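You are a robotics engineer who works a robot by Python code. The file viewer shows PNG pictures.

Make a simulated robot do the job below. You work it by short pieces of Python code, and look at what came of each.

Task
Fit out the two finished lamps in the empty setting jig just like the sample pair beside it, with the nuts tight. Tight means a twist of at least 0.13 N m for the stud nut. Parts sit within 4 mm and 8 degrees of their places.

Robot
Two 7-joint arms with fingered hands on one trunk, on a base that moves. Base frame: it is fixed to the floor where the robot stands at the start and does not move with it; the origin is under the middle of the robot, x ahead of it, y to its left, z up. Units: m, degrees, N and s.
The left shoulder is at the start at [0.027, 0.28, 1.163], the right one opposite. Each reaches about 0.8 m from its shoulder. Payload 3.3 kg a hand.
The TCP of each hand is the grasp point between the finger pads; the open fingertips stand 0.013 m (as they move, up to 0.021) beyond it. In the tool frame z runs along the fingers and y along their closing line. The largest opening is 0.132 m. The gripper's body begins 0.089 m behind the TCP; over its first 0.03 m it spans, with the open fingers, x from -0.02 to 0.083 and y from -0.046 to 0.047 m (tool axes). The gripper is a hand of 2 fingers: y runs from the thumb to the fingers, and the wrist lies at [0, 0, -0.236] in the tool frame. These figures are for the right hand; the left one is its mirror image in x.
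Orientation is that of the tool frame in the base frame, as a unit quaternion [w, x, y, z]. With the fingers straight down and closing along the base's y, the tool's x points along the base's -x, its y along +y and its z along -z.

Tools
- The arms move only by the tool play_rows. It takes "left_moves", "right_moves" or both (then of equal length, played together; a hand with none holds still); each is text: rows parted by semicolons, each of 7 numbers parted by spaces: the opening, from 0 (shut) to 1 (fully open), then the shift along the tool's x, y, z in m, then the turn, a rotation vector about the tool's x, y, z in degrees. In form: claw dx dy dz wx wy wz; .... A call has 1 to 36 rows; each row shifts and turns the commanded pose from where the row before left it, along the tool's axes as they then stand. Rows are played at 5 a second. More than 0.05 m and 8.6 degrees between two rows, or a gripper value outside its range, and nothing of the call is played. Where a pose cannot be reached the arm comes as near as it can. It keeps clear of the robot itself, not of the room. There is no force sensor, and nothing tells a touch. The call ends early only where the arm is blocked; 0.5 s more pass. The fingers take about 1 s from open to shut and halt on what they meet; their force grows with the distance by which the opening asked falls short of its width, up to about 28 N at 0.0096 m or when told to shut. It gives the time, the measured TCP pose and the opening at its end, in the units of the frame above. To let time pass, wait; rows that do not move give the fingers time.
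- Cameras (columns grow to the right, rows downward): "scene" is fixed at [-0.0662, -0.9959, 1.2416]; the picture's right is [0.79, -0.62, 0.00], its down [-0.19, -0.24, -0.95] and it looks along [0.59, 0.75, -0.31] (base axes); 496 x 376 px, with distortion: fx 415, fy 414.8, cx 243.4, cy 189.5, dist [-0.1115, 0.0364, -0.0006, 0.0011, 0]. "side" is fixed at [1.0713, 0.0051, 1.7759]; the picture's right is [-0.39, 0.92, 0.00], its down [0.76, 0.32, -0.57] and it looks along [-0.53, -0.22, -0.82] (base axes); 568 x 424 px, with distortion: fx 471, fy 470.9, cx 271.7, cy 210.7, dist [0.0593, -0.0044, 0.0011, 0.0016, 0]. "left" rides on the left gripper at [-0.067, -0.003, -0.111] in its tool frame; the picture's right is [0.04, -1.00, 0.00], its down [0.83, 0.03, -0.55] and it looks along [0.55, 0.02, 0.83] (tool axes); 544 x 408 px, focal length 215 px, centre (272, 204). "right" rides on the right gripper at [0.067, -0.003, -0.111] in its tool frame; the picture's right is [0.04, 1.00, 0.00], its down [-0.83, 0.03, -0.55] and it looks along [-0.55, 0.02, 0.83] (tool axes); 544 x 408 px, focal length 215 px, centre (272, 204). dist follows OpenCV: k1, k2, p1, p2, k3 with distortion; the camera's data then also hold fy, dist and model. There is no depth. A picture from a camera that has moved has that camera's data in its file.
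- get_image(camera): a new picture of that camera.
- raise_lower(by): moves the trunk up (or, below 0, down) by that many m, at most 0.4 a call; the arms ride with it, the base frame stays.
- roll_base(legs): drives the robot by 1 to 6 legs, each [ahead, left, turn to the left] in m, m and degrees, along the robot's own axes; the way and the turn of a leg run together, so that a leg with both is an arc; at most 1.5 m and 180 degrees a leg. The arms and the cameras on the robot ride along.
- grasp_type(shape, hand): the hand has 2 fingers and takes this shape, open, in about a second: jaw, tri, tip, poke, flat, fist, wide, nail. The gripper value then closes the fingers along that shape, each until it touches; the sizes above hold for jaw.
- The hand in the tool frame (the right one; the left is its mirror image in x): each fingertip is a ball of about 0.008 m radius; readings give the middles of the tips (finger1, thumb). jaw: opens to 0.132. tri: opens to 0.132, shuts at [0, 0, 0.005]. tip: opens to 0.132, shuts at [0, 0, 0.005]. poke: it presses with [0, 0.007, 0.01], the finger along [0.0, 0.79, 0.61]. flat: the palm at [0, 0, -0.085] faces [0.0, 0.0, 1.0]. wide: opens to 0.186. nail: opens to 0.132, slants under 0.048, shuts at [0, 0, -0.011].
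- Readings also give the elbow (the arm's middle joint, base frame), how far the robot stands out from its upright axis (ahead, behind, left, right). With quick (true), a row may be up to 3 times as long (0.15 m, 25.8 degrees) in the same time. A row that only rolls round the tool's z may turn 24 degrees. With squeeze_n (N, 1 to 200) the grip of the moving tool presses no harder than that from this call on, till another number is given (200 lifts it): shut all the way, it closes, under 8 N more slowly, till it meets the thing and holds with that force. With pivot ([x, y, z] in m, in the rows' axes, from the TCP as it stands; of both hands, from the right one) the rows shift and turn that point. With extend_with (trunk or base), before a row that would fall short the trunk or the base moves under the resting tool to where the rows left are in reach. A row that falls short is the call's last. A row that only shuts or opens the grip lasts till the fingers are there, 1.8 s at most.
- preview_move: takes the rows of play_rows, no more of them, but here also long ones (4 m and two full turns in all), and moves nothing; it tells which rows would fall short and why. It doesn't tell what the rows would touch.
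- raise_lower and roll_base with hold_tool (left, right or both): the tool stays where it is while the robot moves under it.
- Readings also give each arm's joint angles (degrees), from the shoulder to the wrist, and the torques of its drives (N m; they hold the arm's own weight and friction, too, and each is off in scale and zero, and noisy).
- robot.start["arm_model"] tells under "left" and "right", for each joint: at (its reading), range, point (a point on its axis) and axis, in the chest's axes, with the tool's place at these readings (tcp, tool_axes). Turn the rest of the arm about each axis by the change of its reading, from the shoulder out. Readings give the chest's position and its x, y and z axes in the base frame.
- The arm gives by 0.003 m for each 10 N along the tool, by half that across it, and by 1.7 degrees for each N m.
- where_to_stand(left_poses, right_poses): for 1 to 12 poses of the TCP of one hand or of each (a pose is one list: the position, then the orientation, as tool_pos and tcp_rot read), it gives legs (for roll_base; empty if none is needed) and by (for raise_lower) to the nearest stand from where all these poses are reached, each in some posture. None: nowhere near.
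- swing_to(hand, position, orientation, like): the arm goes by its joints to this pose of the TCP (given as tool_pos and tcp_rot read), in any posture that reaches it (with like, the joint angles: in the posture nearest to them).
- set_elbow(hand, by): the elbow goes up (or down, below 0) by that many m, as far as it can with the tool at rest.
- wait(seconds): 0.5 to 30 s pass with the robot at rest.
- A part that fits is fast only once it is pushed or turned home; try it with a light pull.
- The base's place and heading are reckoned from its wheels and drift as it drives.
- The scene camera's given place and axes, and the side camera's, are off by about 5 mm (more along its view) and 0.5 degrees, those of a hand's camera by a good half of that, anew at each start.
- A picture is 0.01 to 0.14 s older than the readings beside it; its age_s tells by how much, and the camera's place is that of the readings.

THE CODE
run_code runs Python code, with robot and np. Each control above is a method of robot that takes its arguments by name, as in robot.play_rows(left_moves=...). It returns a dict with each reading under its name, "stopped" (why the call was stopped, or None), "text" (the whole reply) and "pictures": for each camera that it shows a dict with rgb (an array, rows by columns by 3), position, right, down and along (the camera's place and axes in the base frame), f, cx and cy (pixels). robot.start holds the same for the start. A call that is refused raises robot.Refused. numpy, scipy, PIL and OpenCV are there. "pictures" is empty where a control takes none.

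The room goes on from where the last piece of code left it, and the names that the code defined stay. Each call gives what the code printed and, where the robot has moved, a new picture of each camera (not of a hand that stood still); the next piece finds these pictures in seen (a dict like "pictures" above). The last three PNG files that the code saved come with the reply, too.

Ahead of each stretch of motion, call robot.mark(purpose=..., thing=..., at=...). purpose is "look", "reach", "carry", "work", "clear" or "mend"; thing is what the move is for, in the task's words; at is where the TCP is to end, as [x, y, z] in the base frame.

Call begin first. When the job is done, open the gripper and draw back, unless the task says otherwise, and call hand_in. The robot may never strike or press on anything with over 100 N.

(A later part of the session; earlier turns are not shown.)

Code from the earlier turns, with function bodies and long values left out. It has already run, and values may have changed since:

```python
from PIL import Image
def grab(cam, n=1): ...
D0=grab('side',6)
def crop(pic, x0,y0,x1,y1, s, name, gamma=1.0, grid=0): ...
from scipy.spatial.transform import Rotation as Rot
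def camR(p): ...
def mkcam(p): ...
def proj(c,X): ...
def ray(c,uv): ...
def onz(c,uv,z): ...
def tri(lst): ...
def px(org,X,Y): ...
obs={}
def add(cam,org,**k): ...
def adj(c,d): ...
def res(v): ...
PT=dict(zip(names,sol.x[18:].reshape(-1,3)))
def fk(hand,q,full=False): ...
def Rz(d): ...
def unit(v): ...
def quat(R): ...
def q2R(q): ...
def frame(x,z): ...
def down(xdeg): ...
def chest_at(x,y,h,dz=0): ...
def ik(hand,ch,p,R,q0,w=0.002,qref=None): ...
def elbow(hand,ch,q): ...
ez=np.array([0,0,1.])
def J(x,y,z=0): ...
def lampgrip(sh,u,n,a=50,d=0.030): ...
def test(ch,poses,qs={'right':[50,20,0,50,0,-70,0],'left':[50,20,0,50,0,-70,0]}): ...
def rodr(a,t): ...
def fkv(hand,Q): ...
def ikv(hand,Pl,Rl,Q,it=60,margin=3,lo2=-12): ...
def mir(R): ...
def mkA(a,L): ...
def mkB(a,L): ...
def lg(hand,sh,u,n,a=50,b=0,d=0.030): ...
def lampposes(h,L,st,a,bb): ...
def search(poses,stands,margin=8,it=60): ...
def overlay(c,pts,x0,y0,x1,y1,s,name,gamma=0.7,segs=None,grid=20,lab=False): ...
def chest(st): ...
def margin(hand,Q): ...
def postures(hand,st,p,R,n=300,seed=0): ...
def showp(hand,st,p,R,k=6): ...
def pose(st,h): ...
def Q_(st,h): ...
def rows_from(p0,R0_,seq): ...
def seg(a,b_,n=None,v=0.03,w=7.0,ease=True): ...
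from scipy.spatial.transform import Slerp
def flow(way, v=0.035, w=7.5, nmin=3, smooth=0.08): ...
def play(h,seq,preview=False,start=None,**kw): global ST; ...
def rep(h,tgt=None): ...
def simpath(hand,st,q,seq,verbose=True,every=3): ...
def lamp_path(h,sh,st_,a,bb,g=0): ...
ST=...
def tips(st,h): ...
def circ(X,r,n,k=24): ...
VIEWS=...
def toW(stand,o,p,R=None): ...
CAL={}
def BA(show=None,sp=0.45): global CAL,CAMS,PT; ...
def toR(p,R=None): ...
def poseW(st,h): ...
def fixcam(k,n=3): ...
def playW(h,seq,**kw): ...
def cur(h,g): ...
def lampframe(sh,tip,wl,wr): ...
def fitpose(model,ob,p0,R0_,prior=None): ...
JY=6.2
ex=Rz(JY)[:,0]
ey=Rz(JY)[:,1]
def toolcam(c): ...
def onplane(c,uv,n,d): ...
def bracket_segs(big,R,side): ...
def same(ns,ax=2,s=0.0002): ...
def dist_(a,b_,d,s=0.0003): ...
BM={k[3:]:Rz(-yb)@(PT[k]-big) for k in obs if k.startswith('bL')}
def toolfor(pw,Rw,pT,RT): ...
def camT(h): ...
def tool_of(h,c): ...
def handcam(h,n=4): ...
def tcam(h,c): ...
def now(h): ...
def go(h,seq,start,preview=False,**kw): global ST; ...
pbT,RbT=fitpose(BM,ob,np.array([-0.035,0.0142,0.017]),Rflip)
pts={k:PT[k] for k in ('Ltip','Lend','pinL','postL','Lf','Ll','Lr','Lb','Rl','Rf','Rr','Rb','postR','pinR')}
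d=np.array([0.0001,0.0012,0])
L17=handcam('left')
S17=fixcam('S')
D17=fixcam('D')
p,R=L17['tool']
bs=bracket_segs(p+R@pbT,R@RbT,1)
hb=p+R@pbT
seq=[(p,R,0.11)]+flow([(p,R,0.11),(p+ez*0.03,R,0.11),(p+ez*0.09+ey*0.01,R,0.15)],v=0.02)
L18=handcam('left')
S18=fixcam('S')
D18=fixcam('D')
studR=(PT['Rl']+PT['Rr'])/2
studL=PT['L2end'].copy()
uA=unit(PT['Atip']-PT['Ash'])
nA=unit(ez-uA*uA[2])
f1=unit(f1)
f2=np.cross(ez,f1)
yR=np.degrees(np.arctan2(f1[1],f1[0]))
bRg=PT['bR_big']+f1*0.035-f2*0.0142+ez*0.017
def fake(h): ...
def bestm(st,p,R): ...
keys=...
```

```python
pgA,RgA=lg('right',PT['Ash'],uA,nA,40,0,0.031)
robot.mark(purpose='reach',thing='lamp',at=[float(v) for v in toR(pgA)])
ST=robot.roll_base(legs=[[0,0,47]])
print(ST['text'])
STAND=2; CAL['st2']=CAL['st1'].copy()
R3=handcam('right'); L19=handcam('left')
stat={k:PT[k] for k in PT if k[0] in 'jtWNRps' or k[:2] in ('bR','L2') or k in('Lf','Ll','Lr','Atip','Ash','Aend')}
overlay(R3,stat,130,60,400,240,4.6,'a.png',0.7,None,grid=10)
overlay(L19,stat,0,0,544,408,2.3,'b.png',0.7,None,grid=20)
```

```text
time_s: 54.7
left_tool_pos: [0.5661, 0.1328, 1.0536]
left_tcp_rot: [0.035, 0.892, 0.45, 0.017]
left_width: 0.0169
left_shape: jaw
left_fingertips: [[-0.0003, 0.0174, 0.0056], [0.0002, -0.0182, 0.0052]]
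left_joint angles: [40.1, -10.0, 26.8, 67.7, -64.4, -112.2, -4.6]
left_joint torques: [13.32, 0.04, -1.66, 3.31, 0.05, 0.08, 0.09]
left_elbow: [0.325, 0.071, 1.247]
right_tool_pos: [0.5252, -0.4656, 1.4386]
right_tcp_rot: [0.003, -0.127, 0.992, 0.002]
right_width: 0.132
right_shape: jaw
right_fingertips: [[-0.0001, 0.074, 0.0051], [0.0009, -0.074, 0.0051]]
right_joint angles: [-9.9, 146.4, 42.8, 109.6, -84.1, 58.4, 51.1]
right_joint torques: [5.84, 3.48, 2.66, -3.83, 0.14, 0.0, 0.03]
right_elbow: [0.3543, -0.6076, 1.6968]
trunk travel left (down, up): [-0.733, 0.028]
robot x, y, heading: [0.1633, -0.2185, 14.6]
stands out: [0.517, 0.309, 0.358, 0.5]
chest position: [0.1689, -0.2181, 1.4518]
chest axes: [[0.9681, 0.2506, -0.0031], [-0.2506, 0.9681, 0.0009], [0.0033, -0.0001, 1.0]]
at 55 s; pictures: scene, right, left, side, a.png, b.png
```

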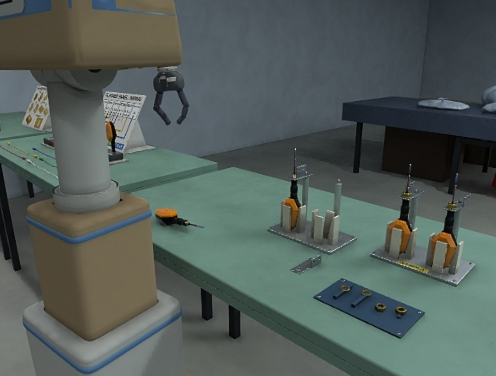

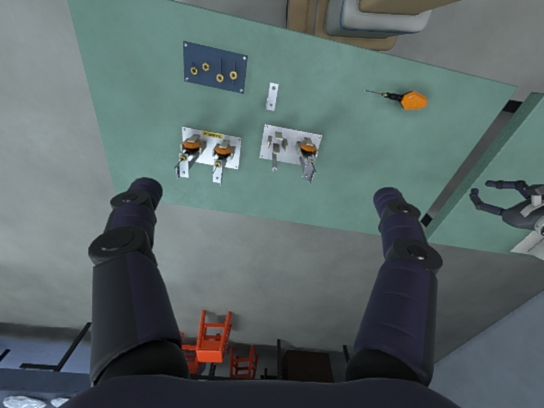

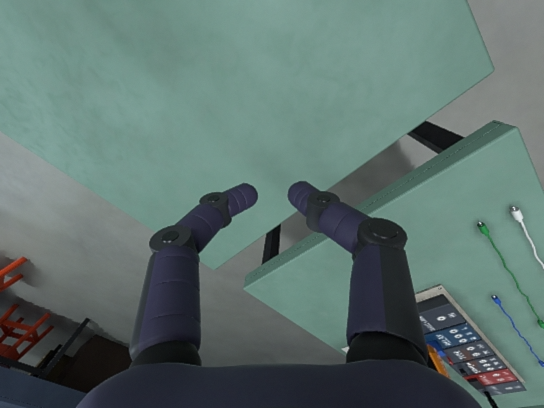

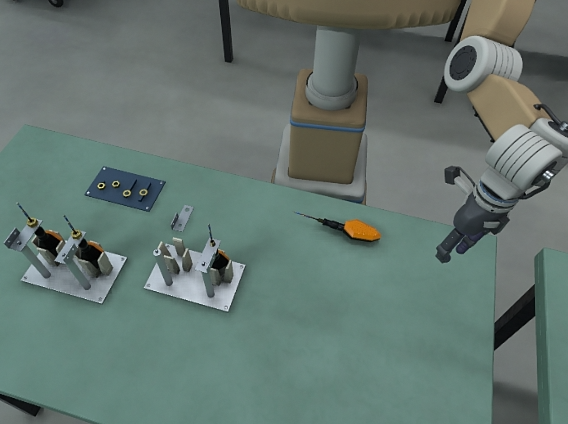

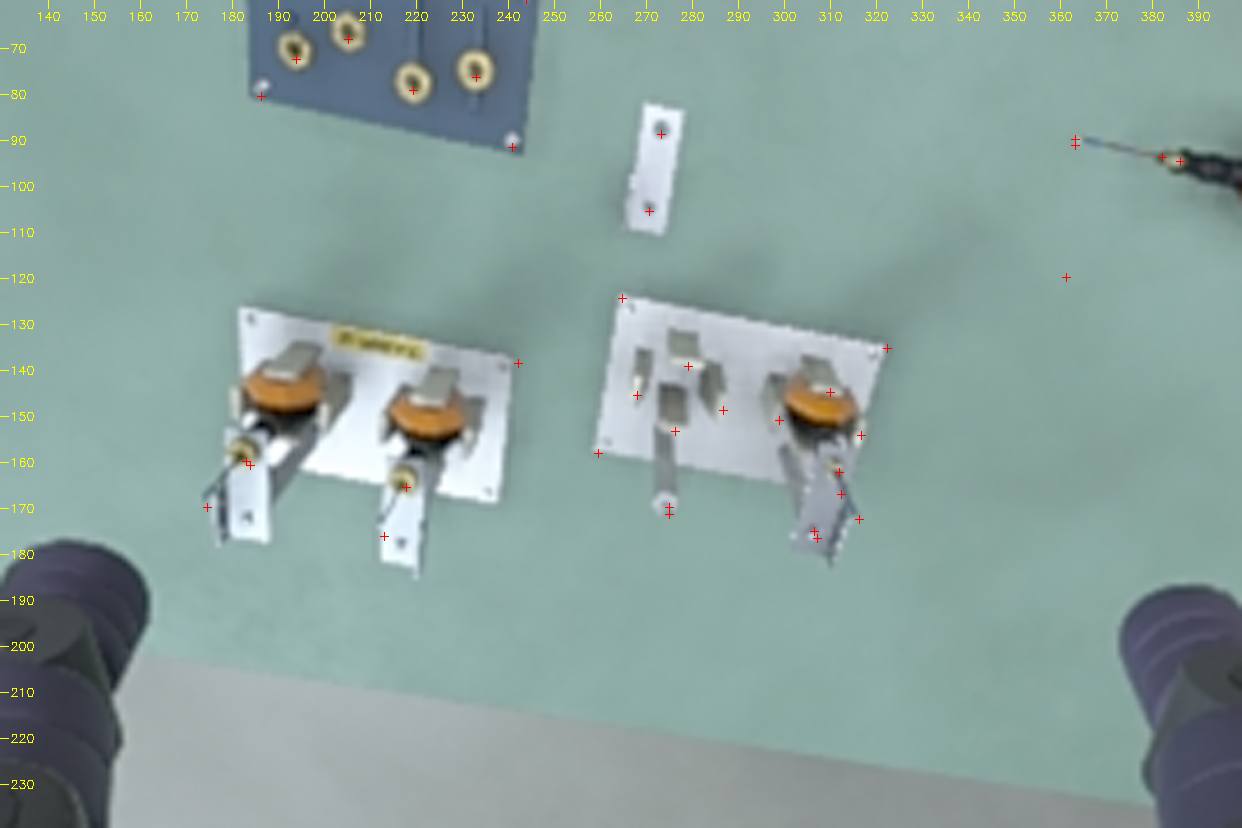

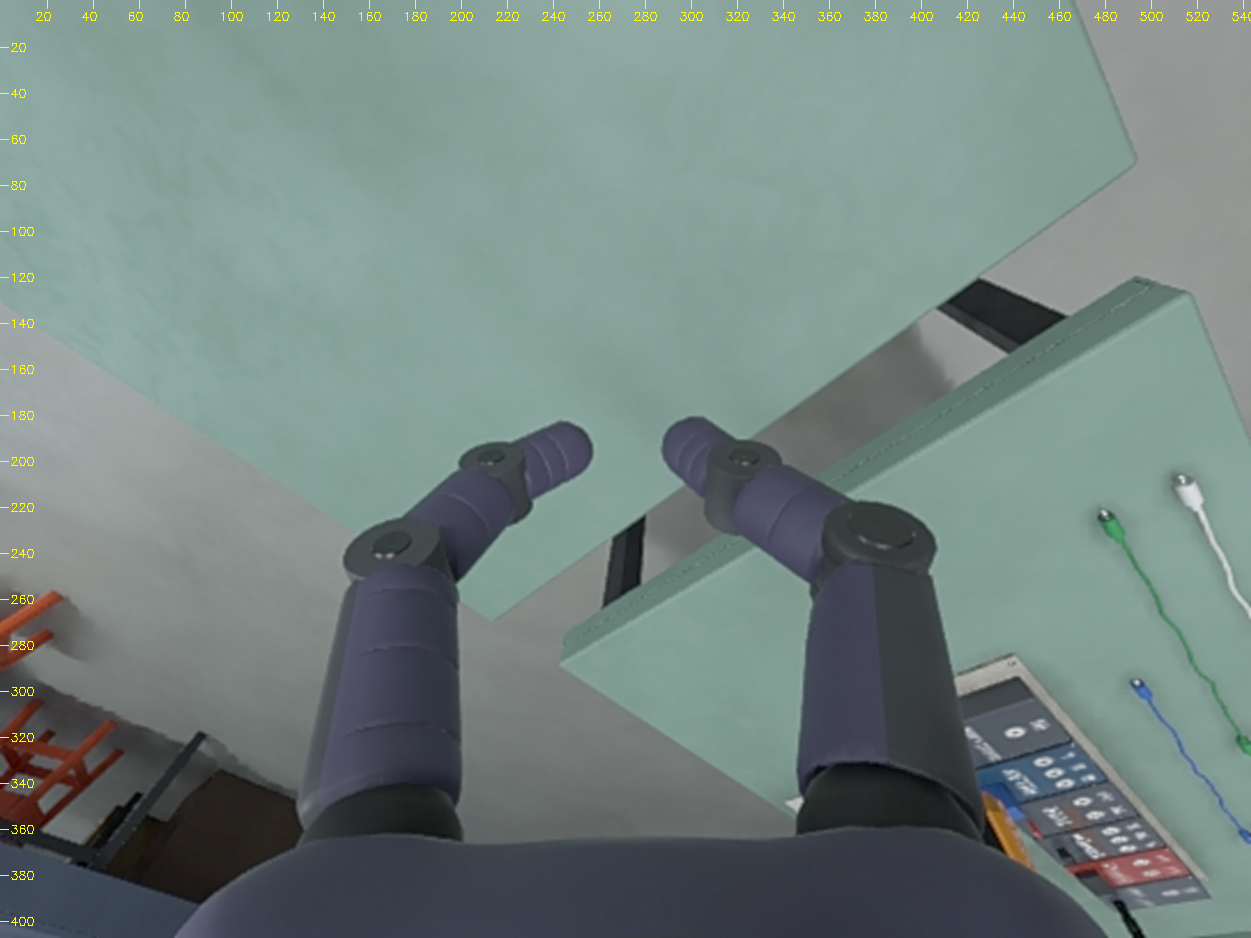

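```python
VIEWS['R3']=dict(c=R3['raw'],kind='right',stand=2)
add('R3',(130,60,4.6),t_fm=(261,87),t_fp=(512,140),N2=(295,49),N1=(348,31),W2=(413,82),W1=(476,70),bR_big=(662,128),bR_small=(649,207),j_nm=(619,293),j_np=(885,345),j_fm=(596,452),postR=(665,502),snutL=(403,480),snutR=(243,451),s_np=(514,358),Ash=(1182,162))
for k in ('tipA','tipB'): PT.pop(k,None)
BA(['Ash','Atip'])
uA=unit(PT['Atip']-PT['Ash']); nA=unit(ez-uA*uA[2])
pgA,RgA=lg('right',PT['Ash'],uA,nA,40,0,0.031)
pre=pgA-RgA[:,2]*0.06+ez*0.02
Q,el=postures('right',ST,*toR(pre,RgA),400); m=margin('right',Q).min(1); c,CR=chest(ST); q0=Q_(ST,'right')
for j in np.argsort(Q[:,2])[::max(1,len(Q)//14)]:
    Qs=np.linspace(q0,Q[j],13); p,R,pts,_=fkv('right',Qs); P_=c+p@CR.T; d=unit(P_[-1]-P_[0]); dev=np.linalg.norm((P_-P_[0])-np.outer((P_-P_[0])@d,d),axis=1).max()
    print(Q[j].round(0),m[j].round(0),el[j].round(2),'dev',dev.round(2),'minz',P_[:,2].min().round(2))
```

```text
cost 84.0 n 768
S [ 8.  -0.6 -9. ] [-0.08  0.1   0.2 ]
D [-0.  -4.9  3.9] [-0.2   0.06  0.04]
left [-1.5 -1.  -3.2] [ 0.44  0.16 -0.06]
right [ 2.5 -2.7 -0.3] [ 0.18  0.   -0.05]
st1 [-1.2  1.4] -0.46
st2 [-0.4 -0.9] 0.07
tipoff [-0.4028]
S rms 0.3  [('Bwr', [-0.7, -1.2]), ('Awr', [-1.2, -0.5])]
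D rms 0.23  []
R0 rms 0.2 [ 0.04  0.02 -0.03 -0.03  0.    0.05] []
R1 rms 0.23 [ 0.   -0.08  0.08  0.06  0.02  0.  ] []
L1 rms 0.22 [-0.08 -0.05 -0.02  0.04 -0.05 -0.04] []
R2 rms 0.2 [-0.07 -0.01 -0.11 -0.02 -0.03 -0.06] []
L2 rms 0.13 [ 0.01  0.12  0.07 -0.12  0.03 -0.02] []
L3 rms 0.27 [-0.19  0.04  0.05 -0.01 -0.03 -0.04] []
L4 rms 0.19 [ 0.26 -0.29  0.32  0.03  0.03  0.05] []
L7 rms 0.2 [ 0.07 -0.37 -0.03  0.25  0.09 -0.07] []
L8 rms 0.19 [ 0.    0.11 -0.42  0.   -0.05  0.07] []
L10 rms 0.23 [ 0.45 -0.02  0.29 -0.    0.09 -0.06] []
L11 rms 0.12 [ 0.26 -0.09  0.16  0.01  0.05  0.01] []
L12 rms 0.12 [ 0.05 -0.15 -0.42  0.02  0.01 -0.01] []
L15 rms 0.19 [-0.21 -0.27 -0.52 -0.01 -0.02  0.02] []
L16 rms 0.15 [-0.33  0.42  0.08 -0.01 -0.04  0.03] []
L18 rms 0.14 [ 0.15  0.4   0.18 -0.04  0.02 -0.  ] []
R3 rms 0.19 [-0.    0.01 -0.02  0.01 -0.02 -0.02] []
Ash [ 0.4411 -0.125   0.8268]
Atip [ 0.4491 -0.2013  0.8366]
[  63.    4. -134.   77.   -7.  -13.  166.] 6.0 [ 0.5  -0.42  1.3 ] dev 0.25 minz 0.89
[ 40.  14. -91.  75. -30. -21. 132.] 37.0 [ 0.45 -0.48  1.23] dev 0.28 minz 0.89
[ 31.  13. -74.  74. -37. -26. 120.] 36.0 [ 0.42 -0.48  1.21] dev 0.29 minz 0.89
[ 27.  12. -67.  74. -39. -29. 115.] 35.0 [ 0.4  -0.48  1.2 ] dev 0.3 minz 0.89
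[ 21.  10. -57.  73. -42. -33. 107.] 33.0 [ 0.38 -0.48  1.19] dev 0.3 minz 0.89
[ 16.   6. -46.  72. -44. -39.  97.] 29.0 [ 0.35 -0.47  1.18] dev 0.32 minz 0.88
[  8.  -1. -28.  72. -45. -48.  80.] 22.0 [ 0.31 -0.45  1.17] dev 0.33 minz 0.88
[  1. -11. -12.  73. -40. -58.  57.] 12.0 [ 0.27 -0.42  1.17] dev 0.35 minz 0.87
[ -2. -18.  -4.  75. -33. -63.  42.] 5.0 [ 0.25 -0.39  1.18] dev 0.36 minz 0.86
[ -3. -18.  -3.  75. -32. -64.  40.] 5.0 [ 0.25 -0.39  1.18] dev 0.37 minz 0.86
[ -3. -19.  -3.  75. -32. -64.  40.] 4.0 [ 0.25 -0.39  1.18] dev 0.37 minz 0.86
[ -3. -19.  -3.  75. -31. -64.  39.] 4.0 [ 0.24 -0.39  1.18] dev 0.37 minz 0.86
[ -3. -19.  -2.  75. -31. -64.  38.] 4.0 [ 0.24 -0.39  1.18] dev 0.37 minz 0.86
[ -3. -20.  -2.  75. -30. -64.  37.] 3.0 [ 0.24 -0.38  1.18] dev 0.37 minz 0.86
[ -3. -20.  -2.  75. -30. -64.  36.] 3.0 [ 0.24 -0.38  1.18] dev 0.37 minz 0.86
at 55 s; pictures: none, as the robot has not moved
```

```python
Qs=np.linspace(q0,[31,13,-74,74,-37,-26,120.],9); p,R,pts,_=fkv('right',Qs)
print(np.c_[c+p@CR.T,(R[:,:,2]@CR.T),c+pts[:,3]@CR.T].round(2))
st=now('right'); sl=Slerp([0,1],Rot.from_matrix([st[1],RgA]))
way=[(*st,1.0),(np.array([0.47,-0.40,1.15]),sl(0.4).as_matrix(),0.7),(pre,RgA,0.45)]
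seq=flow(way,v=0.04,w=7.8); print(len(seq))
q=simpath('right',ST,q0,[(*toR(p,R),g) for p,R,g in seq],every=2)
go('right',seq,st,preview=True)
```

```text
[[ 0.52 -0.47  1.44  0.01  0.   -1.    0.35 -0.61  1.7 ]
 [ 0.58 -0.53  1.41  0.12  0.23 -0.97  0.35 -0.68  1.65]
 [ 0.62 -0.58  1.34  0.22  0.38 -0.9   0.35 -0.73  1.57]
 [ 0.64 -0.6   1.24  0.26  0.47 -0.84  0.35 -0.76  1.49]
 [ 0.64 -0.57  1.12  0.25  0.53 -0.81  0.36 -0.75  1.4 ]
 [ 0.62 -0.48  1.02  0.18  0.58 -0.8   0.38 -0.71  1.32]
 [ 0.57 -0.36  0.94  0.08  0.6  -0.8   0.4  -0.65  1.26]
 [ 0.51 -0.24  0.9  -0.02  0.58 -0.81  0.41 -0.57  1.22]
 [ 0.44 -0.13  0.89 -0.06  0.54 -0.84  0.42 -0.48  1.21]]
19
   0 [ 0.523 -0.465  1.424] [-10. 145.  41. 113. -80.  57.  57.] 0.0
   2 [ 0.507 -0.459  1.351] [-15. 136.  41. 127. -68.  47.  81.] 0.0
   4 [ 0.491 -0.442  1.273] [-27. 131.  40. 136. -59.  33.  99.] 0.0
   6 [ 0.478 -0.419  1.201] [-42. 131.  39. 138. -50.  18. 112.] 0.0
   8 [ 0.468 -0.393  1.136] [-56. 136.  34. 135. -38.   5. 120.] 0.0
   10 [ 0.46  -0.356  1.075] [-65. 146.  23. 130. -18.  -3. 128.] 0.0112
   12 [ 0.453 -0.304  1.018] [-65. 146.  18. 130.  -8.  -5. 137.] 0.081
   14 [ 0.447 -0.241  0.965] [-65. 146.  19. 130.  -4.  -4. 149.] 0.1567
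   16 [ 0.443 -0.169  0.917] [-65. 146.  23. 129.  -5.  -3. 164.] 0.2352
   18 [ 0.442 -0.126  0.893] [-65. 146.  21. 132.   2.  -8. 171.] 0.28
worst 0.28 min margin 1.0
right hand would fall short: row 11, 12, 13, 14, 15, 16, 17, 18, 19 (row 11: joint 1, 2 at its end (1 is at the shoulder); short by 0.004 m and 1.0 degrees; another posture of the arm reaches the last pose; with extend_with the robot looks for a place from which the rows are in reach)
right fingertips at the last pose, as now bent (base frame): [[0.513, -0.118, 0.889], [0.366, -0.133, 0.889]]
at 55 s; pictures: scene, side
```

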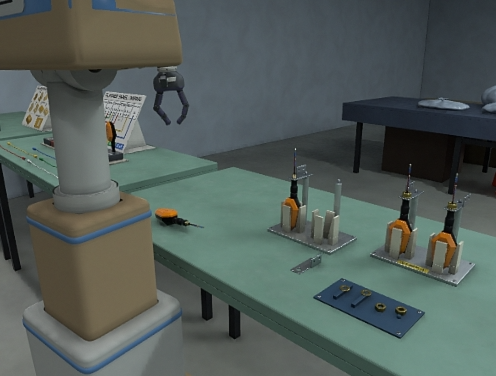

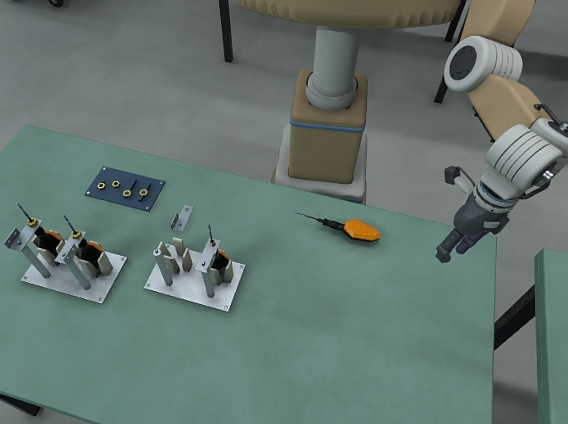

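```python
res_=[]
for wp in [(0.47,-0.48,1.08),(0.50,-0.50,1.08),(0.45,-0.55,1.08),(0.5,-0.55,1.1),(0.45,-0.45,1.06)]:
  for t in (0.7,1.0):
    Rw=sl(t).as_matrix(); Q,el=postures('right',ST,np.array(wp),Rw,150); m=margin('right',Q).min(1)
    for j in range(len(Q)):
        if Q[j,1]>75 or m[j]<12: continue
        Qs=np.linspace(q0,Q[j],13); p,R,pts,_=fkv('right',Qs); P_=c+p@CR.T; d=unit(P_[-1]-P_[0]); dev=np.linalg.norm((P_-P_[0])-np.outer((P_-P_[0])@d,d),axis=1).max()
        res_.append((dev,wp,t,Q[j],m[j],P_[:,2].min()))
res_.sort(key=lambda a:a[0]); seen_=set()
for r_ in res_:
    if (r_[1],r_[2]) in seen_: continue
    seen_.add((r_[1],r_[2])); print(round(r_[0],2),r_[1],r_[2],r_[3].round(0),r_[4].round(0),r_[5].round(2))
```

```text
0.06 (0.45, -0.55, 1.08) 1.0 [-54.  71.  38. 116. -69.  14. 108.] 12.0 1.08
0.09 (0.47, -0.48, 1.08) 1.0 [-23.  75.   6. 122. -65.   6. 123.] 19.0 1.08
0.09 (0.5, -0.5, 1.08) 1.0 [-11.  74.  -1. 113. -69.  10. 118.] 15.0 1.08
0.11 (0.45, -0.45, 1.06) 1.0 [-17.  70.  -3. 126. -64.  -2. 125.] 18.0 1.06
0.15 (0.45, -0.45, 1.06) 0.7 [ 21.  72. -39. 126. -71.  -4. 109.] 13.0 1.06
0.63 (0.47, -0.48, 1.08) 0.7 [102.   4. 130. 123.  69.   4. 128.] 15.0 1.06
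0.64 (0.45, -0.55, 1.08) 0.7 [101.  17. 125. 120.  68.  10. 118.] 16.0 1.08
0.65 (0.5, -0.55, 1.1) 0.7 [111.  19. 130. 112.  59.  19. 127.] 17.0 1.08
0.65 (0.5, -0.5, 1.08) 0.7 [106.  11. 134. 115.  61.  11. 132.] 13.0 1.05
at 55 s; pictures: none, as the robot has not moved
```

```python
wp=np.array([0.47,-0.48,1.08]); Q,el=postures('right',ST,wp,RgA,400); m=margin('right',Q).min(1)
for j in np.argsort(Q[:,1])[::max(1,len(Q)//12)]:
    Qs=np.linspace(q0,Q[j],13); p,R,pts,_=fkv('right',Qs); P_=c+p@CR.T; d=unit(P_[-1]-P_[0]); dev=np.linalg.norm((P_-P_[0])-np.outer((P_-P_[0])@d,d),axis=1).max()
    print(Q[j].round(0),m[j].round(0),el[j].round(2),'dev',dev.round(2),'max x',P_[:,0].max().round(2))
ok=(Q[:,1]<80)&(Q[:,2]<30); j=np.argmin(np.where(ok,np.abs(Q[:,0]-15),999)); qw=Q[j]; print(qw)
seq=flow([(wp,RgA,1.0),(pre,RgA,0.45)],v=0.04)
q=simpath('right',ST,qw,seq,every=2)
```

```text
[ 94.  12. 127. 121.  83.   3. 148.] 1.0 [ 0.55 -0.5   1.46] dev 0.64 max x 0.54
[ 96.  14. 129. 121.  80.   3. 148.] 4.0 [ 0.55 -0.5   1.47] dev 0.64 max x 0.54
[-16.  62.  13. 121. -82.   3. 121.] 2.0 [ 0.31 -0.74  1.32] dev 0.1 max x 0.55
[-21.  71.   8. 122. -70.   5. 122.] 14.0 [ 0.32 -0.75  1.36] dev 0.09 max x 0.56
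[-26.  87.  -3. 123. -47.   9. 126.] 21.0 [ 0.35 -0.76  1.43] dev 0.08 max x 0.56
[ -0.  90. -31. 123. -44.  10. 126.] 21.0 [ 0.35 -0.76  1.44] dev 0.11 max x 0.56
[ 15.  90. -46. 123. -43.  10. 126.] 21.0 [ 0.35 -0.76  1.44] dev 0.12 max x 0.56
[ 33.  90. -65. 123. -43.  10. 127.] 21.0 [ 0.35 -0.76  1.44] dev 0.14 max x 0.55
[ 40.  90. -71. 123. -43.  10. 127.] 21.0 [ 0.35 -0.76  1.44] dev 0.14 max x 0.55
[ 48.  90. -80. 123. -43.  10. 127.] 21.0 [ 0.35 -0.76  1.44] dev 0.15 max x 0.55
[-65.  90.  33. 123. -43.  10. 127.] 1.0 [ 0.35 -0.76  1.44] dev 0.05 max x 0.55
[-54.  90.  22. 123. -42.  10. 127.] 12.0 [ 0.35 -0.76  1.44] dev 0.06 max x 0.56
[-59. 140. -28. 124.  31.  11. 140.] 7.0 [ 0.5  -0.63  1.54] dev 0.07 max x 0.57
[-16.0405  61.7619  13.3918 120.5962 -83.       2.5494 120.5539]
   0 [ 0.469 -0.469  1.074] [-15.  66.   6. 122. -75.   2. 123.] 0.0
   2 [ 0.465 -0.414  1.045] [  2.  65. -21. 122. -65.  -7. 128.] 0.0
   4 [ 0.459 -0.351  1.012] [ 16.  56. -43. 119. -59. -17. 130.] 0.0
   6 [ 0.454 -0.288  0.978] [ 27.  46. -63. 111. -50. -23. 131.] 0.0
   8 [ 0.449 -0.224  0.945] [ 32.  35. -73. 100. -43. -26. 130.] 0.0
   10 [ 0.444 -0.161  0.912] [ 28.  20. -69.  84. -42. -29. 121.] 0.0
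   12 [ 0.441 -0.127  0.893] [ 26.  12. -66.  74. -39. -29. 114.] 0.0
worst 0.0 min margin 8.8
at 55 s; pictures: none, as the robot has not moved
```

```python
for wp in [(0.45,-0.40,1.04),(0.44,-0.34,1.01),(0.43,-0.28,0.98)]:
    wp=np.array(wp); Q,el=postures('right',ST,wp,RgA,300); m=margin('right',Q).min(1); print(wp)
    ok=np.where((Q[:,1]<80)&(Q[:,2]<30)&(m>12))[0]
    for j in ok[np.argsort(Q[ok,0])][::max(1,len(ok)//5)]:
        Qs=np.linspace(q0,Q[j],13); p,R,pts,_=fkv('right',Qs); P_=c+p@CR.T; d=unit(P_[-1]-P_[0]); dev=np.linalg.norm((P_-P_[0])-np.outer((P_-P_[0])@d,d),axis=1).max()
        print('  ',Q[j].round(0),m[j].round(0),el[j].round(2),'dev',dev.round(2),'max x',P_[:,0].max().round(2),'minz',P_[:,2].min().round(2),'to wire',np.linalg.norm(P_-PT['L2tip'],axis=1).min().round(2))
```

```text
[ 0.45 -0.4   1.04]
   [ -3.  58. -14. 125. -72. -12. 128.] 12.0 [ 0.33 -0.71  1.29] dev 0.15 max x 0.56 minz 1.04 to wire 0.24
   [  4.  66. -29. 125. -60. -10. 130.] 19.0 [ 0.35 -0.73  1.32] dev 0.15 max x 0.56 minz 1.04 to wire 0.24
   [ 17.  72. -49. 126. -50.  -9. 131.] 18.0 [ 0.37 -0.73  1.35] dev 0.16 max x 0.56 minz 1.04 to wire 0.24
   [ 32.  74. -68. 126. -43.  -8. 133.] 18.0 [ 0.39 -0.73  1.37] dev 0.17 max x 0.56 minz 1.04 to wire 0.24
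   [ 49.  75. -89. 126. -37.  -7. 133.] 18.0 [ 0.4  -0.73  1.39] dev 0.18 max x 0.56 minz 1.04 to wire 0.23
[ 0.44 -0.34  1.01]
   [  6.  48. -29. 121. -69. -23. 129.] 15.0 [ 0.35 -0.67  1.25] dev 0.19 max x 0.57 minz 1.01 to wire 0.22
   [  9.  52. -37. 122. -63. -22. 131.] 21.0 [ 0.36 -0.68  1.27] dev 0.19 max x 0.57 minz 1.01 to wire 0.22
   [ 17.  57. -50. 122. -55. -20. 132.] 22.0 [ 0.38 -0.69  1.29] dev 0.19 max x 0.57 minz 1.01 to wire 0.21
   [ 28.  60. -65. 123. -47. -19. 134.] 21.0 [ 0.4  -0.69  1.31] dev 0.19 max x 0.57 minz 1.01 to wire 0.21
   [ 39.  62. -80. 123. -40. -18. 136.] 21.0 [ 0.42 -0.69  1.33] dev 0.2 max x 0.57 minz 1.01 to wire 0.21
   [  61.   61. -109.  123.  -27.  -17.  139.] 21.0 [ 0.45 -0.68  1.36] dev 0.19 max x 0.57 minz 1.01 to wire 0.19
[ 0.43 -0.28  0.98]
   [  5.  33. -30. 113. -72. -34. 124.] 12.0 [ 0.34 -0.61  1.2 ] dev 0.23 max x 0.58 minz 0.98 to wire 0.21
   [ 12.  39. -43. 114. -63. -31. 128.] 21.0 [ 0.36 -0.63  1.22] dev 0.22 max x 0.59 minz 0.98 to wire 0.2
   [ 21.  45. -58. 115. -53. -28. 131.] 29.0 [ 0.39 -0.64  1.25] dev 0.22 max x 0.59 minz 0.98 to wire 0.19
   [ 29.  47. -70. 116. -45. -27. 134.] 28.0 [ 0.41 -0.64  1.27] dev 0.22 max x 0.59 minz 0.98 to wire 0.19
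   [ 40.  49. -85. 116. -37. -25. 137.] 28.0 [ 0.44 -0.64  1.29] dev 0.22 max x 0.59 minz 0.98 to wire 0.18
   [  65.   44. -121.  117.  -17.  -22.  146.] 26.0 [ 0.49 -0.61  1.34] dev 0.21 max x 0.59 minz 0.98 to wire 0.15
at 55 s; pictures: none, as the robot has not moved
```

```python
wp=np.array([0.45,-0.40,1.04])
ST=robot.swing_to(hand='right',position=[float(v) for v in toR(wp)],orientation=[float(v) for v in quat(toR(wp,RgA)[1])],like=[12,68,-42,126,-54,-10,130]); rep('right')
R4=handcam('right'); st=R4['tool']
seq=flow([(*st,1.0),(pre,RgA,0.45)],v=0.04)
pv=robot.preview_move(right_moves=rows_from(*st,seq))['text']; print(pv)
if 'every row is in reach' in pv and ST['stopped'] is None:
    go('right',seq,st); R5=handcam('right')
    overlay(R5,{k:PT[k] for k in ('Ash','Aend','Atip','Awl','Awr')},170,20,380,340,3.6,'a.png',0.6)
overlay(R4,stat,0,0,544,408,2.4,'b.png',0.7)
```

```text
t 57.9 stopped None pos [ 0.4504 -0.3989  1.0405] w 0.1320 q [ 11.  70. -40. 126. -54. -10. 131.] tq [5.46, 8.03, 3.65, 2.73, 0.55, 0.28, 0.11]
every row is in reach
right fingertips at the last pose, as now bent (base frame): [[0.513, -0.115, 0.889], [0.366, -0.131, 0.889]]
t 60.5 stopped None pos [ 0.4415 -0.1277  0.893 ] w 0.0556 q [ 23.  11. -61.  75. -41. -33. 110.] tq [7.55, -2.16, 2.29, 4.69, 0.41, 0.45, 0.02] err mm [ 0.2 -1.  -0.3] deg [-0.08 -0.01 -0.06]
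at 61 s; pictures: scene, right, side, a.png, b.png
```

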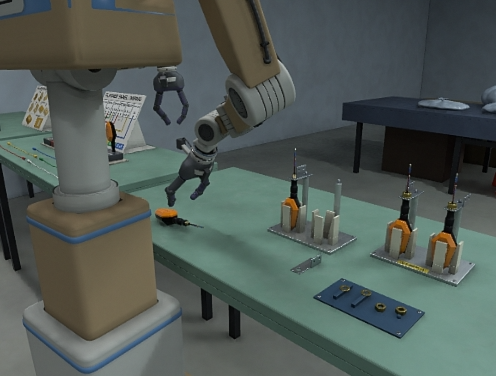

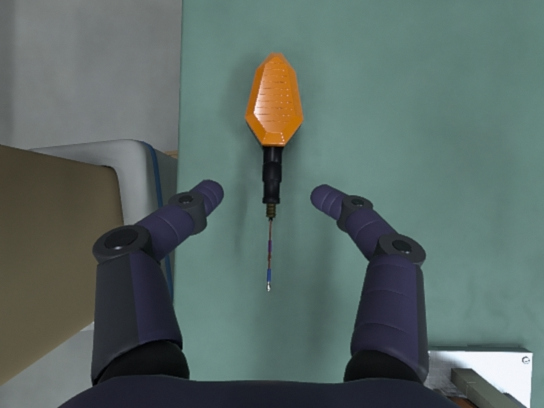

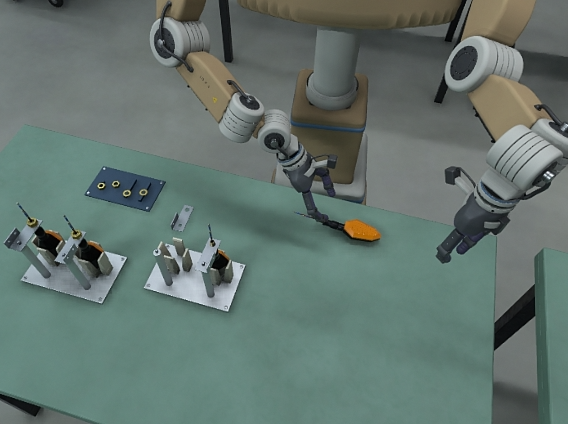

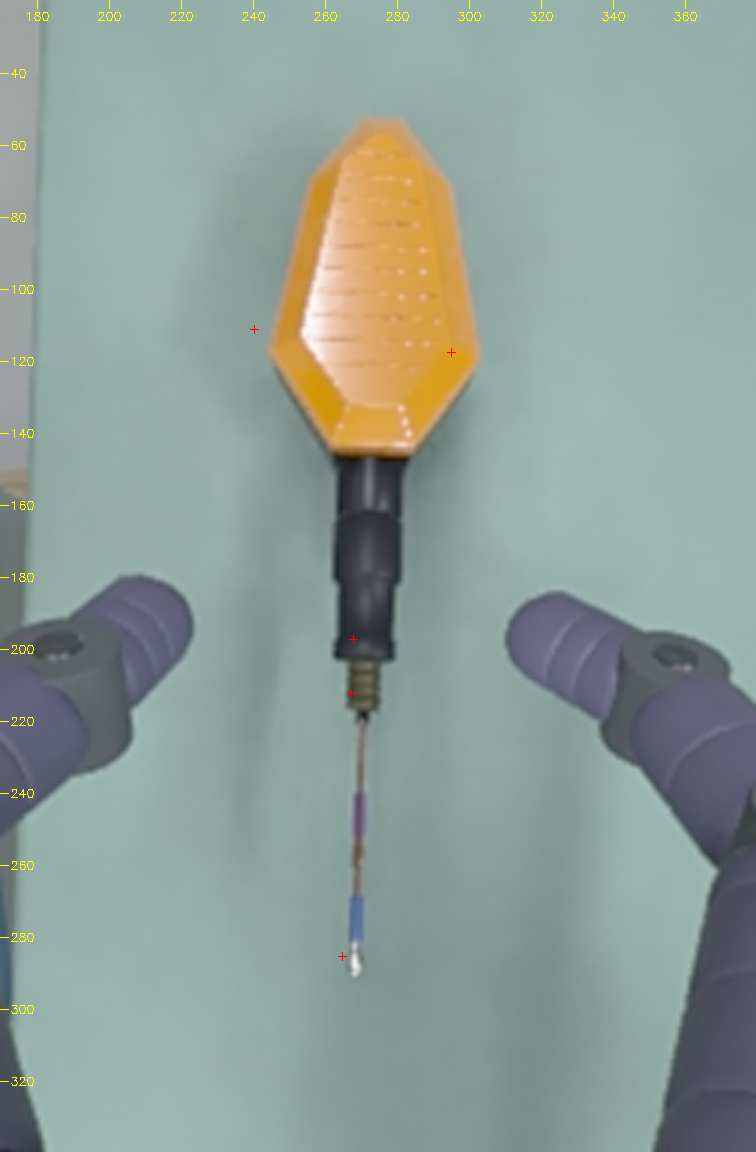

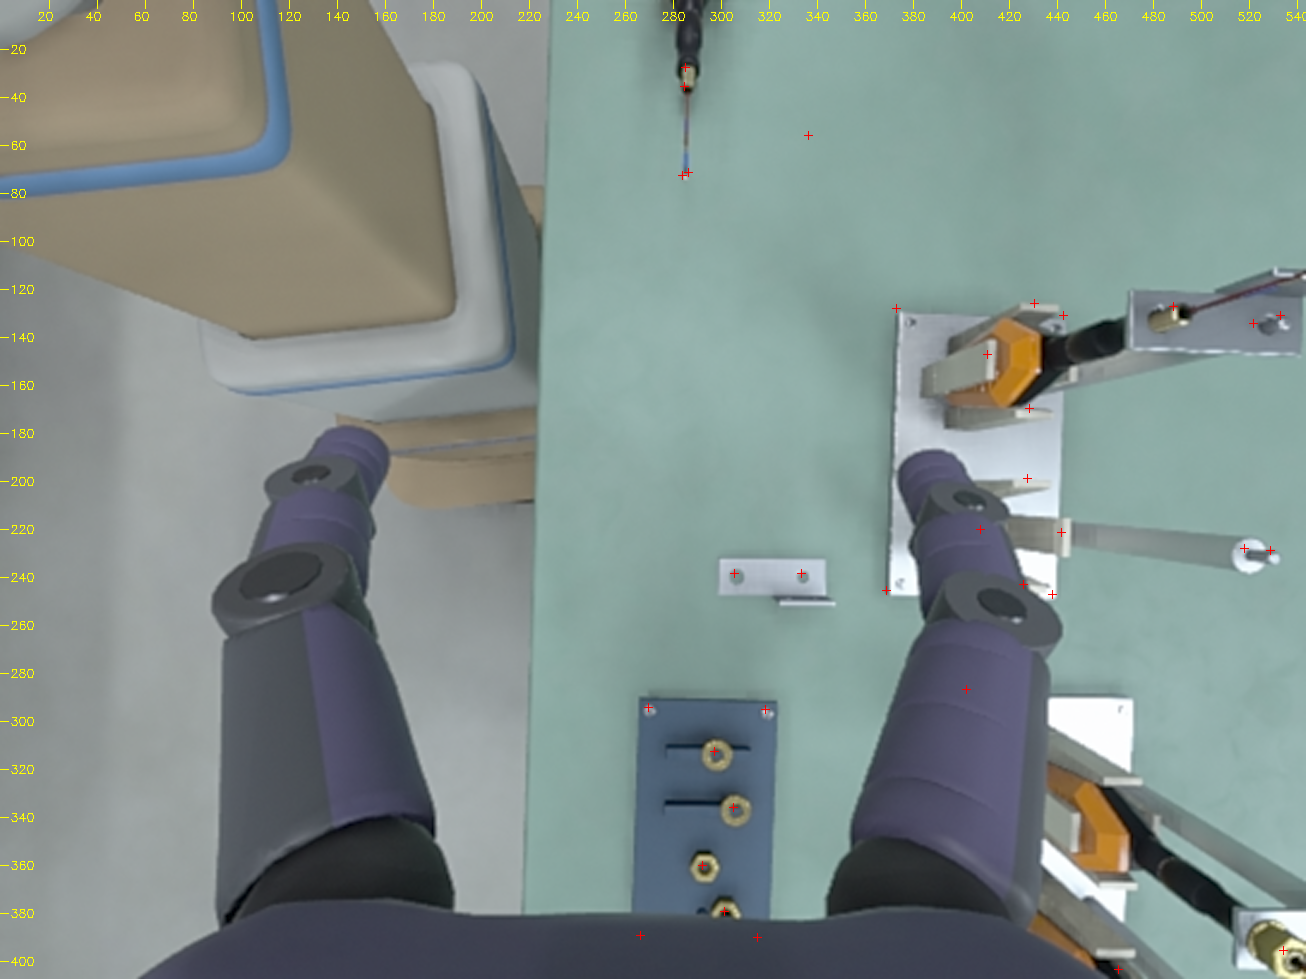

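```python
S19=fixcam('S'); D19=fixcam('D')
Image.fromarray(np.vstack([crop(D0,288,205,395,248,10,None,0.6,10),crop(D18,288,205,395,248,10,None,0.6,10)])).save('a.png')
overlay(R4,[],255,100,544,390,4.5,'b.png',0.7,grid=10)
```

```text
at 61 s; pictures: a.png, b.png
```

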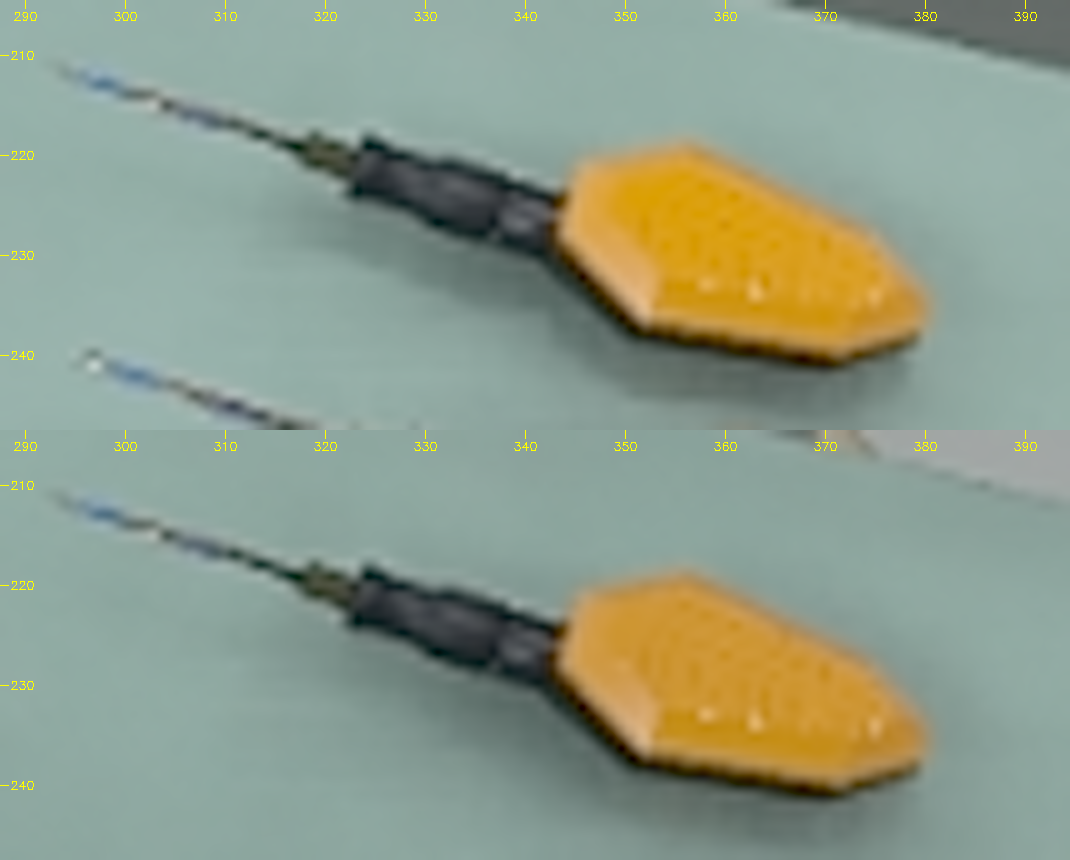

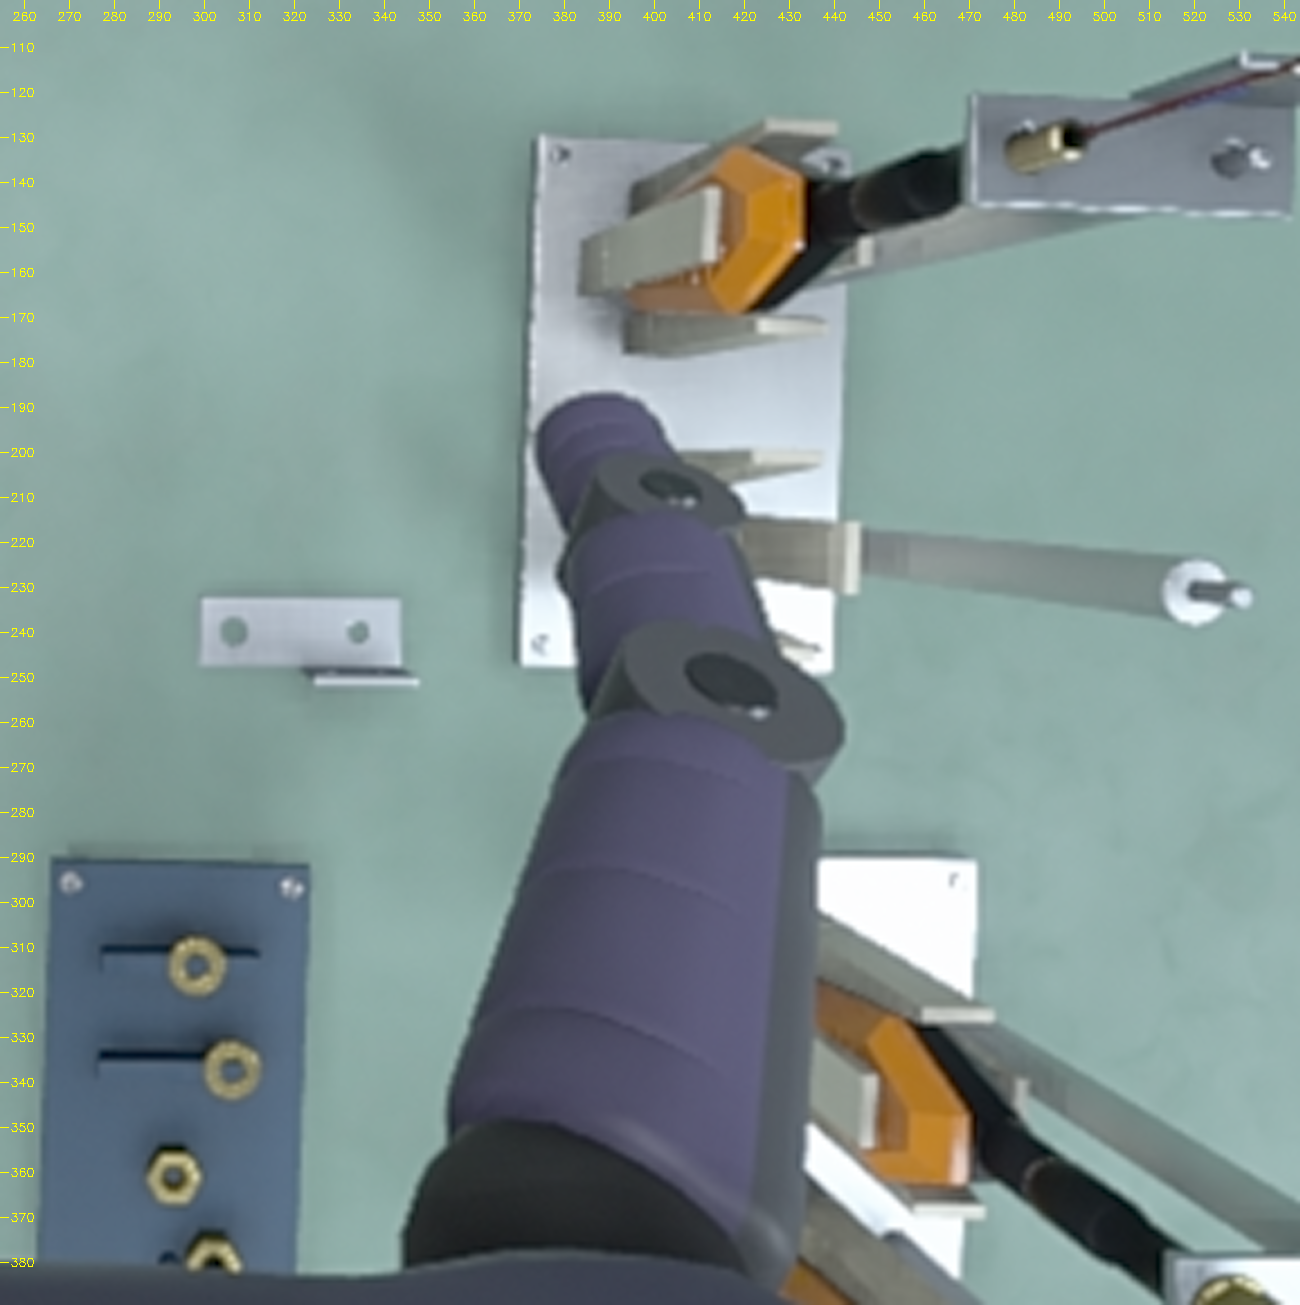

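```python
VIEWS['R4']=dict(c=R4['raw'],kind='right',stand=2); VIEWS['R5']=dict(c=R5['raw'],kind='right',stand=2)
add('R4',(255,100,4.5),j_np=(537,134),j_nm=(519,666),j_fm=(834,672),Lf=(711,224),Ll=(801,127),Lr=(792,326),Rl=(787,458),Rb=(852,557),postR=(1195,591),pinR=(1242,597),pinL=(1260,157),L2end=(1069,139),
    bR_big=(234,631),bR_small=(358,632),t_np=(70,882),t_fp=(292,887),W1=(197,965),W2=(232,1070),N1=(174,1177))
add('R5',(170,20,3.6),Ash=(364,660),Aend=(363,710),Atip=(355,977))
for k in ('Awl','Awr','Bwl','Bwr','h1wl','h1wr'): obs.pop(k,None)
BA(['Ash','Aend','Atip','L2end','L2tip','postL','postR','bR_big','W1','W2','N1','N2','t_np'])
```

```text
cost 81.0 n 790
S [ 6.9  0.3 -8.1] [-0.06  0.18  0.09]
D [-0.2 -4.4  4.8] [-0.18  0.05  0.06]
left [-1.4 -1.5 -3.3] [ 0.41  0.16 -0.06]
right [ 2.4 -3.5  0.1] [ 0.11 -0.03 -0.07]
st1 [-0.9  0.8] -0.44
st2 [-3.1  1.4] 0.14
tipoff [-1.2162]
S rms 0.23  []
D rms 0.22  []
R0 rms 0.19 [ 0.05  0.04  0.01 -0.02  0.01  0.05] []
R1 rms 0.23 [ 0.03 -0.1   0.07  0.09  0.04  0.  ] []
L1 rms 0.26 [-0.05 -0.05 -0.02  0.04 -0.03 -0.03] []
R2 rms 0.21 [-0.02 -0.06 -0.15  0.03  0.02 -0.06] []
L2 rms 0.13 [ 0.01  0.13  0.1  -0.16  0.02  0.  ] []
L3 rms 0.09 [-0.11  0.07 -0.04 -0.01 -0.03  0.  ] []
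L4 rms 0.13 [ 0.16 -0.39  0.06  0.05  0.02 -0.01] []
L7 rms 0.23 [ 0.01 -0.41 -0.05  0.25  0.08 -0.07] []
L8 rms 0.22 [-0.04  0.22 -0.4   0.   -0.06  0.06] []
L10 rms 0.24 [ 0.4   0.02  0.32 -0.01  0.08 -0.06] []
L11 rms 0.12 [ 0.33 -0.09  0.16  0.02  0.06  0.02] []
L12 rms 0.11 [ 0.13 -0.16 -0.36  0.02  0.02 -0.01] []
L15 rms 0.18 [-0.19 -0.29 -0.42 -0.   -0.01  0.01] []
L16 rms 0.15 [-0.28  0.44  0.13 -0.01 -0.04  0.02] []
L18 rms 0.18 [ 0.16  0.36  0.31 -0.04  0.03 -0.  ] []
R3 rms 0.19 [-0.2   0.1   0.   -0.06 -0.22 -0.07] []
R4 rms 0.23 [ 0.02  0.23  0.05 -0.09  0.02  0.01] []
R5 rms 0.2 [-0.15 -0.48  0.09  0.1  -0.03  0.02] []
Ash [ 0.4412 -0.1257  0.8261]
Aend [ 0.4427 -0.1386  0.8279]
Atip [ 0.4494 -0.2019  0.8362]
L2end [ 0.6613 -0.2978  0.9577]
L2tip [ 0.6615 -0.297   1.0241]
postL [ 0.7095 -0.294   0.9454]
postR [ 0.7204 -0.3933  0.9454]
bR_big [ 0.5248 -0.4558  0.8022]
W1 [ 0.5265 -0.5791  0.8125]
W2 [ 0.545  -0.6164  0.8125]
N1 [ 0.5294 -0.66    0.8114]
N2 [ 0.549  -0.6906  0.8114]
t_np [ 0.4767 -0.5582  0.8039]
at 61 s; pictures: none, as the robot has not moved
```

```python
uA=unit(PT['Atip']-PT['Ash']); nA=unit(ez-uA*uA[2])
pgA,RgA=lg('right',PT['Ash'],uA,nA,40,0,0.031); pgA=pgA+ez*0.0015
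st=tool_of('right',CAMS['R5'])
seq=flow([(*st,0.45),(pgA-RgA[:,2]*0.025,RgA,0.33),(pgA,RgA,0.3)],v=0.015)
go('right',seq,st); R6=handcam('right'); print(ST['right_fingertips'])
overlay(R6,{k:PT[k] for k in ('Ash','Aend')}|{'tcp':R6['tool'][0]},170,20,380,340,3.6,'a.png',0.6)
```

```text
t 62.7 stopped None pos [ 0.4376 -0.0924  0.8241] w 0.0402 q [ 26.  -4. -65.  39. -30. -17.  96.] tq [7.94, -3.99, 1.38, 3.95, 0.13, 0.41, 0.04] err mm [-0.3  2.7  0.5] deg [-0.07  0.01 -0.04]
[[-0.0004, 0.0288, 0.005], [0.0004, -0.0285, 0.0039]]
at 63 s; pictures: scene, right, side, a.png
```

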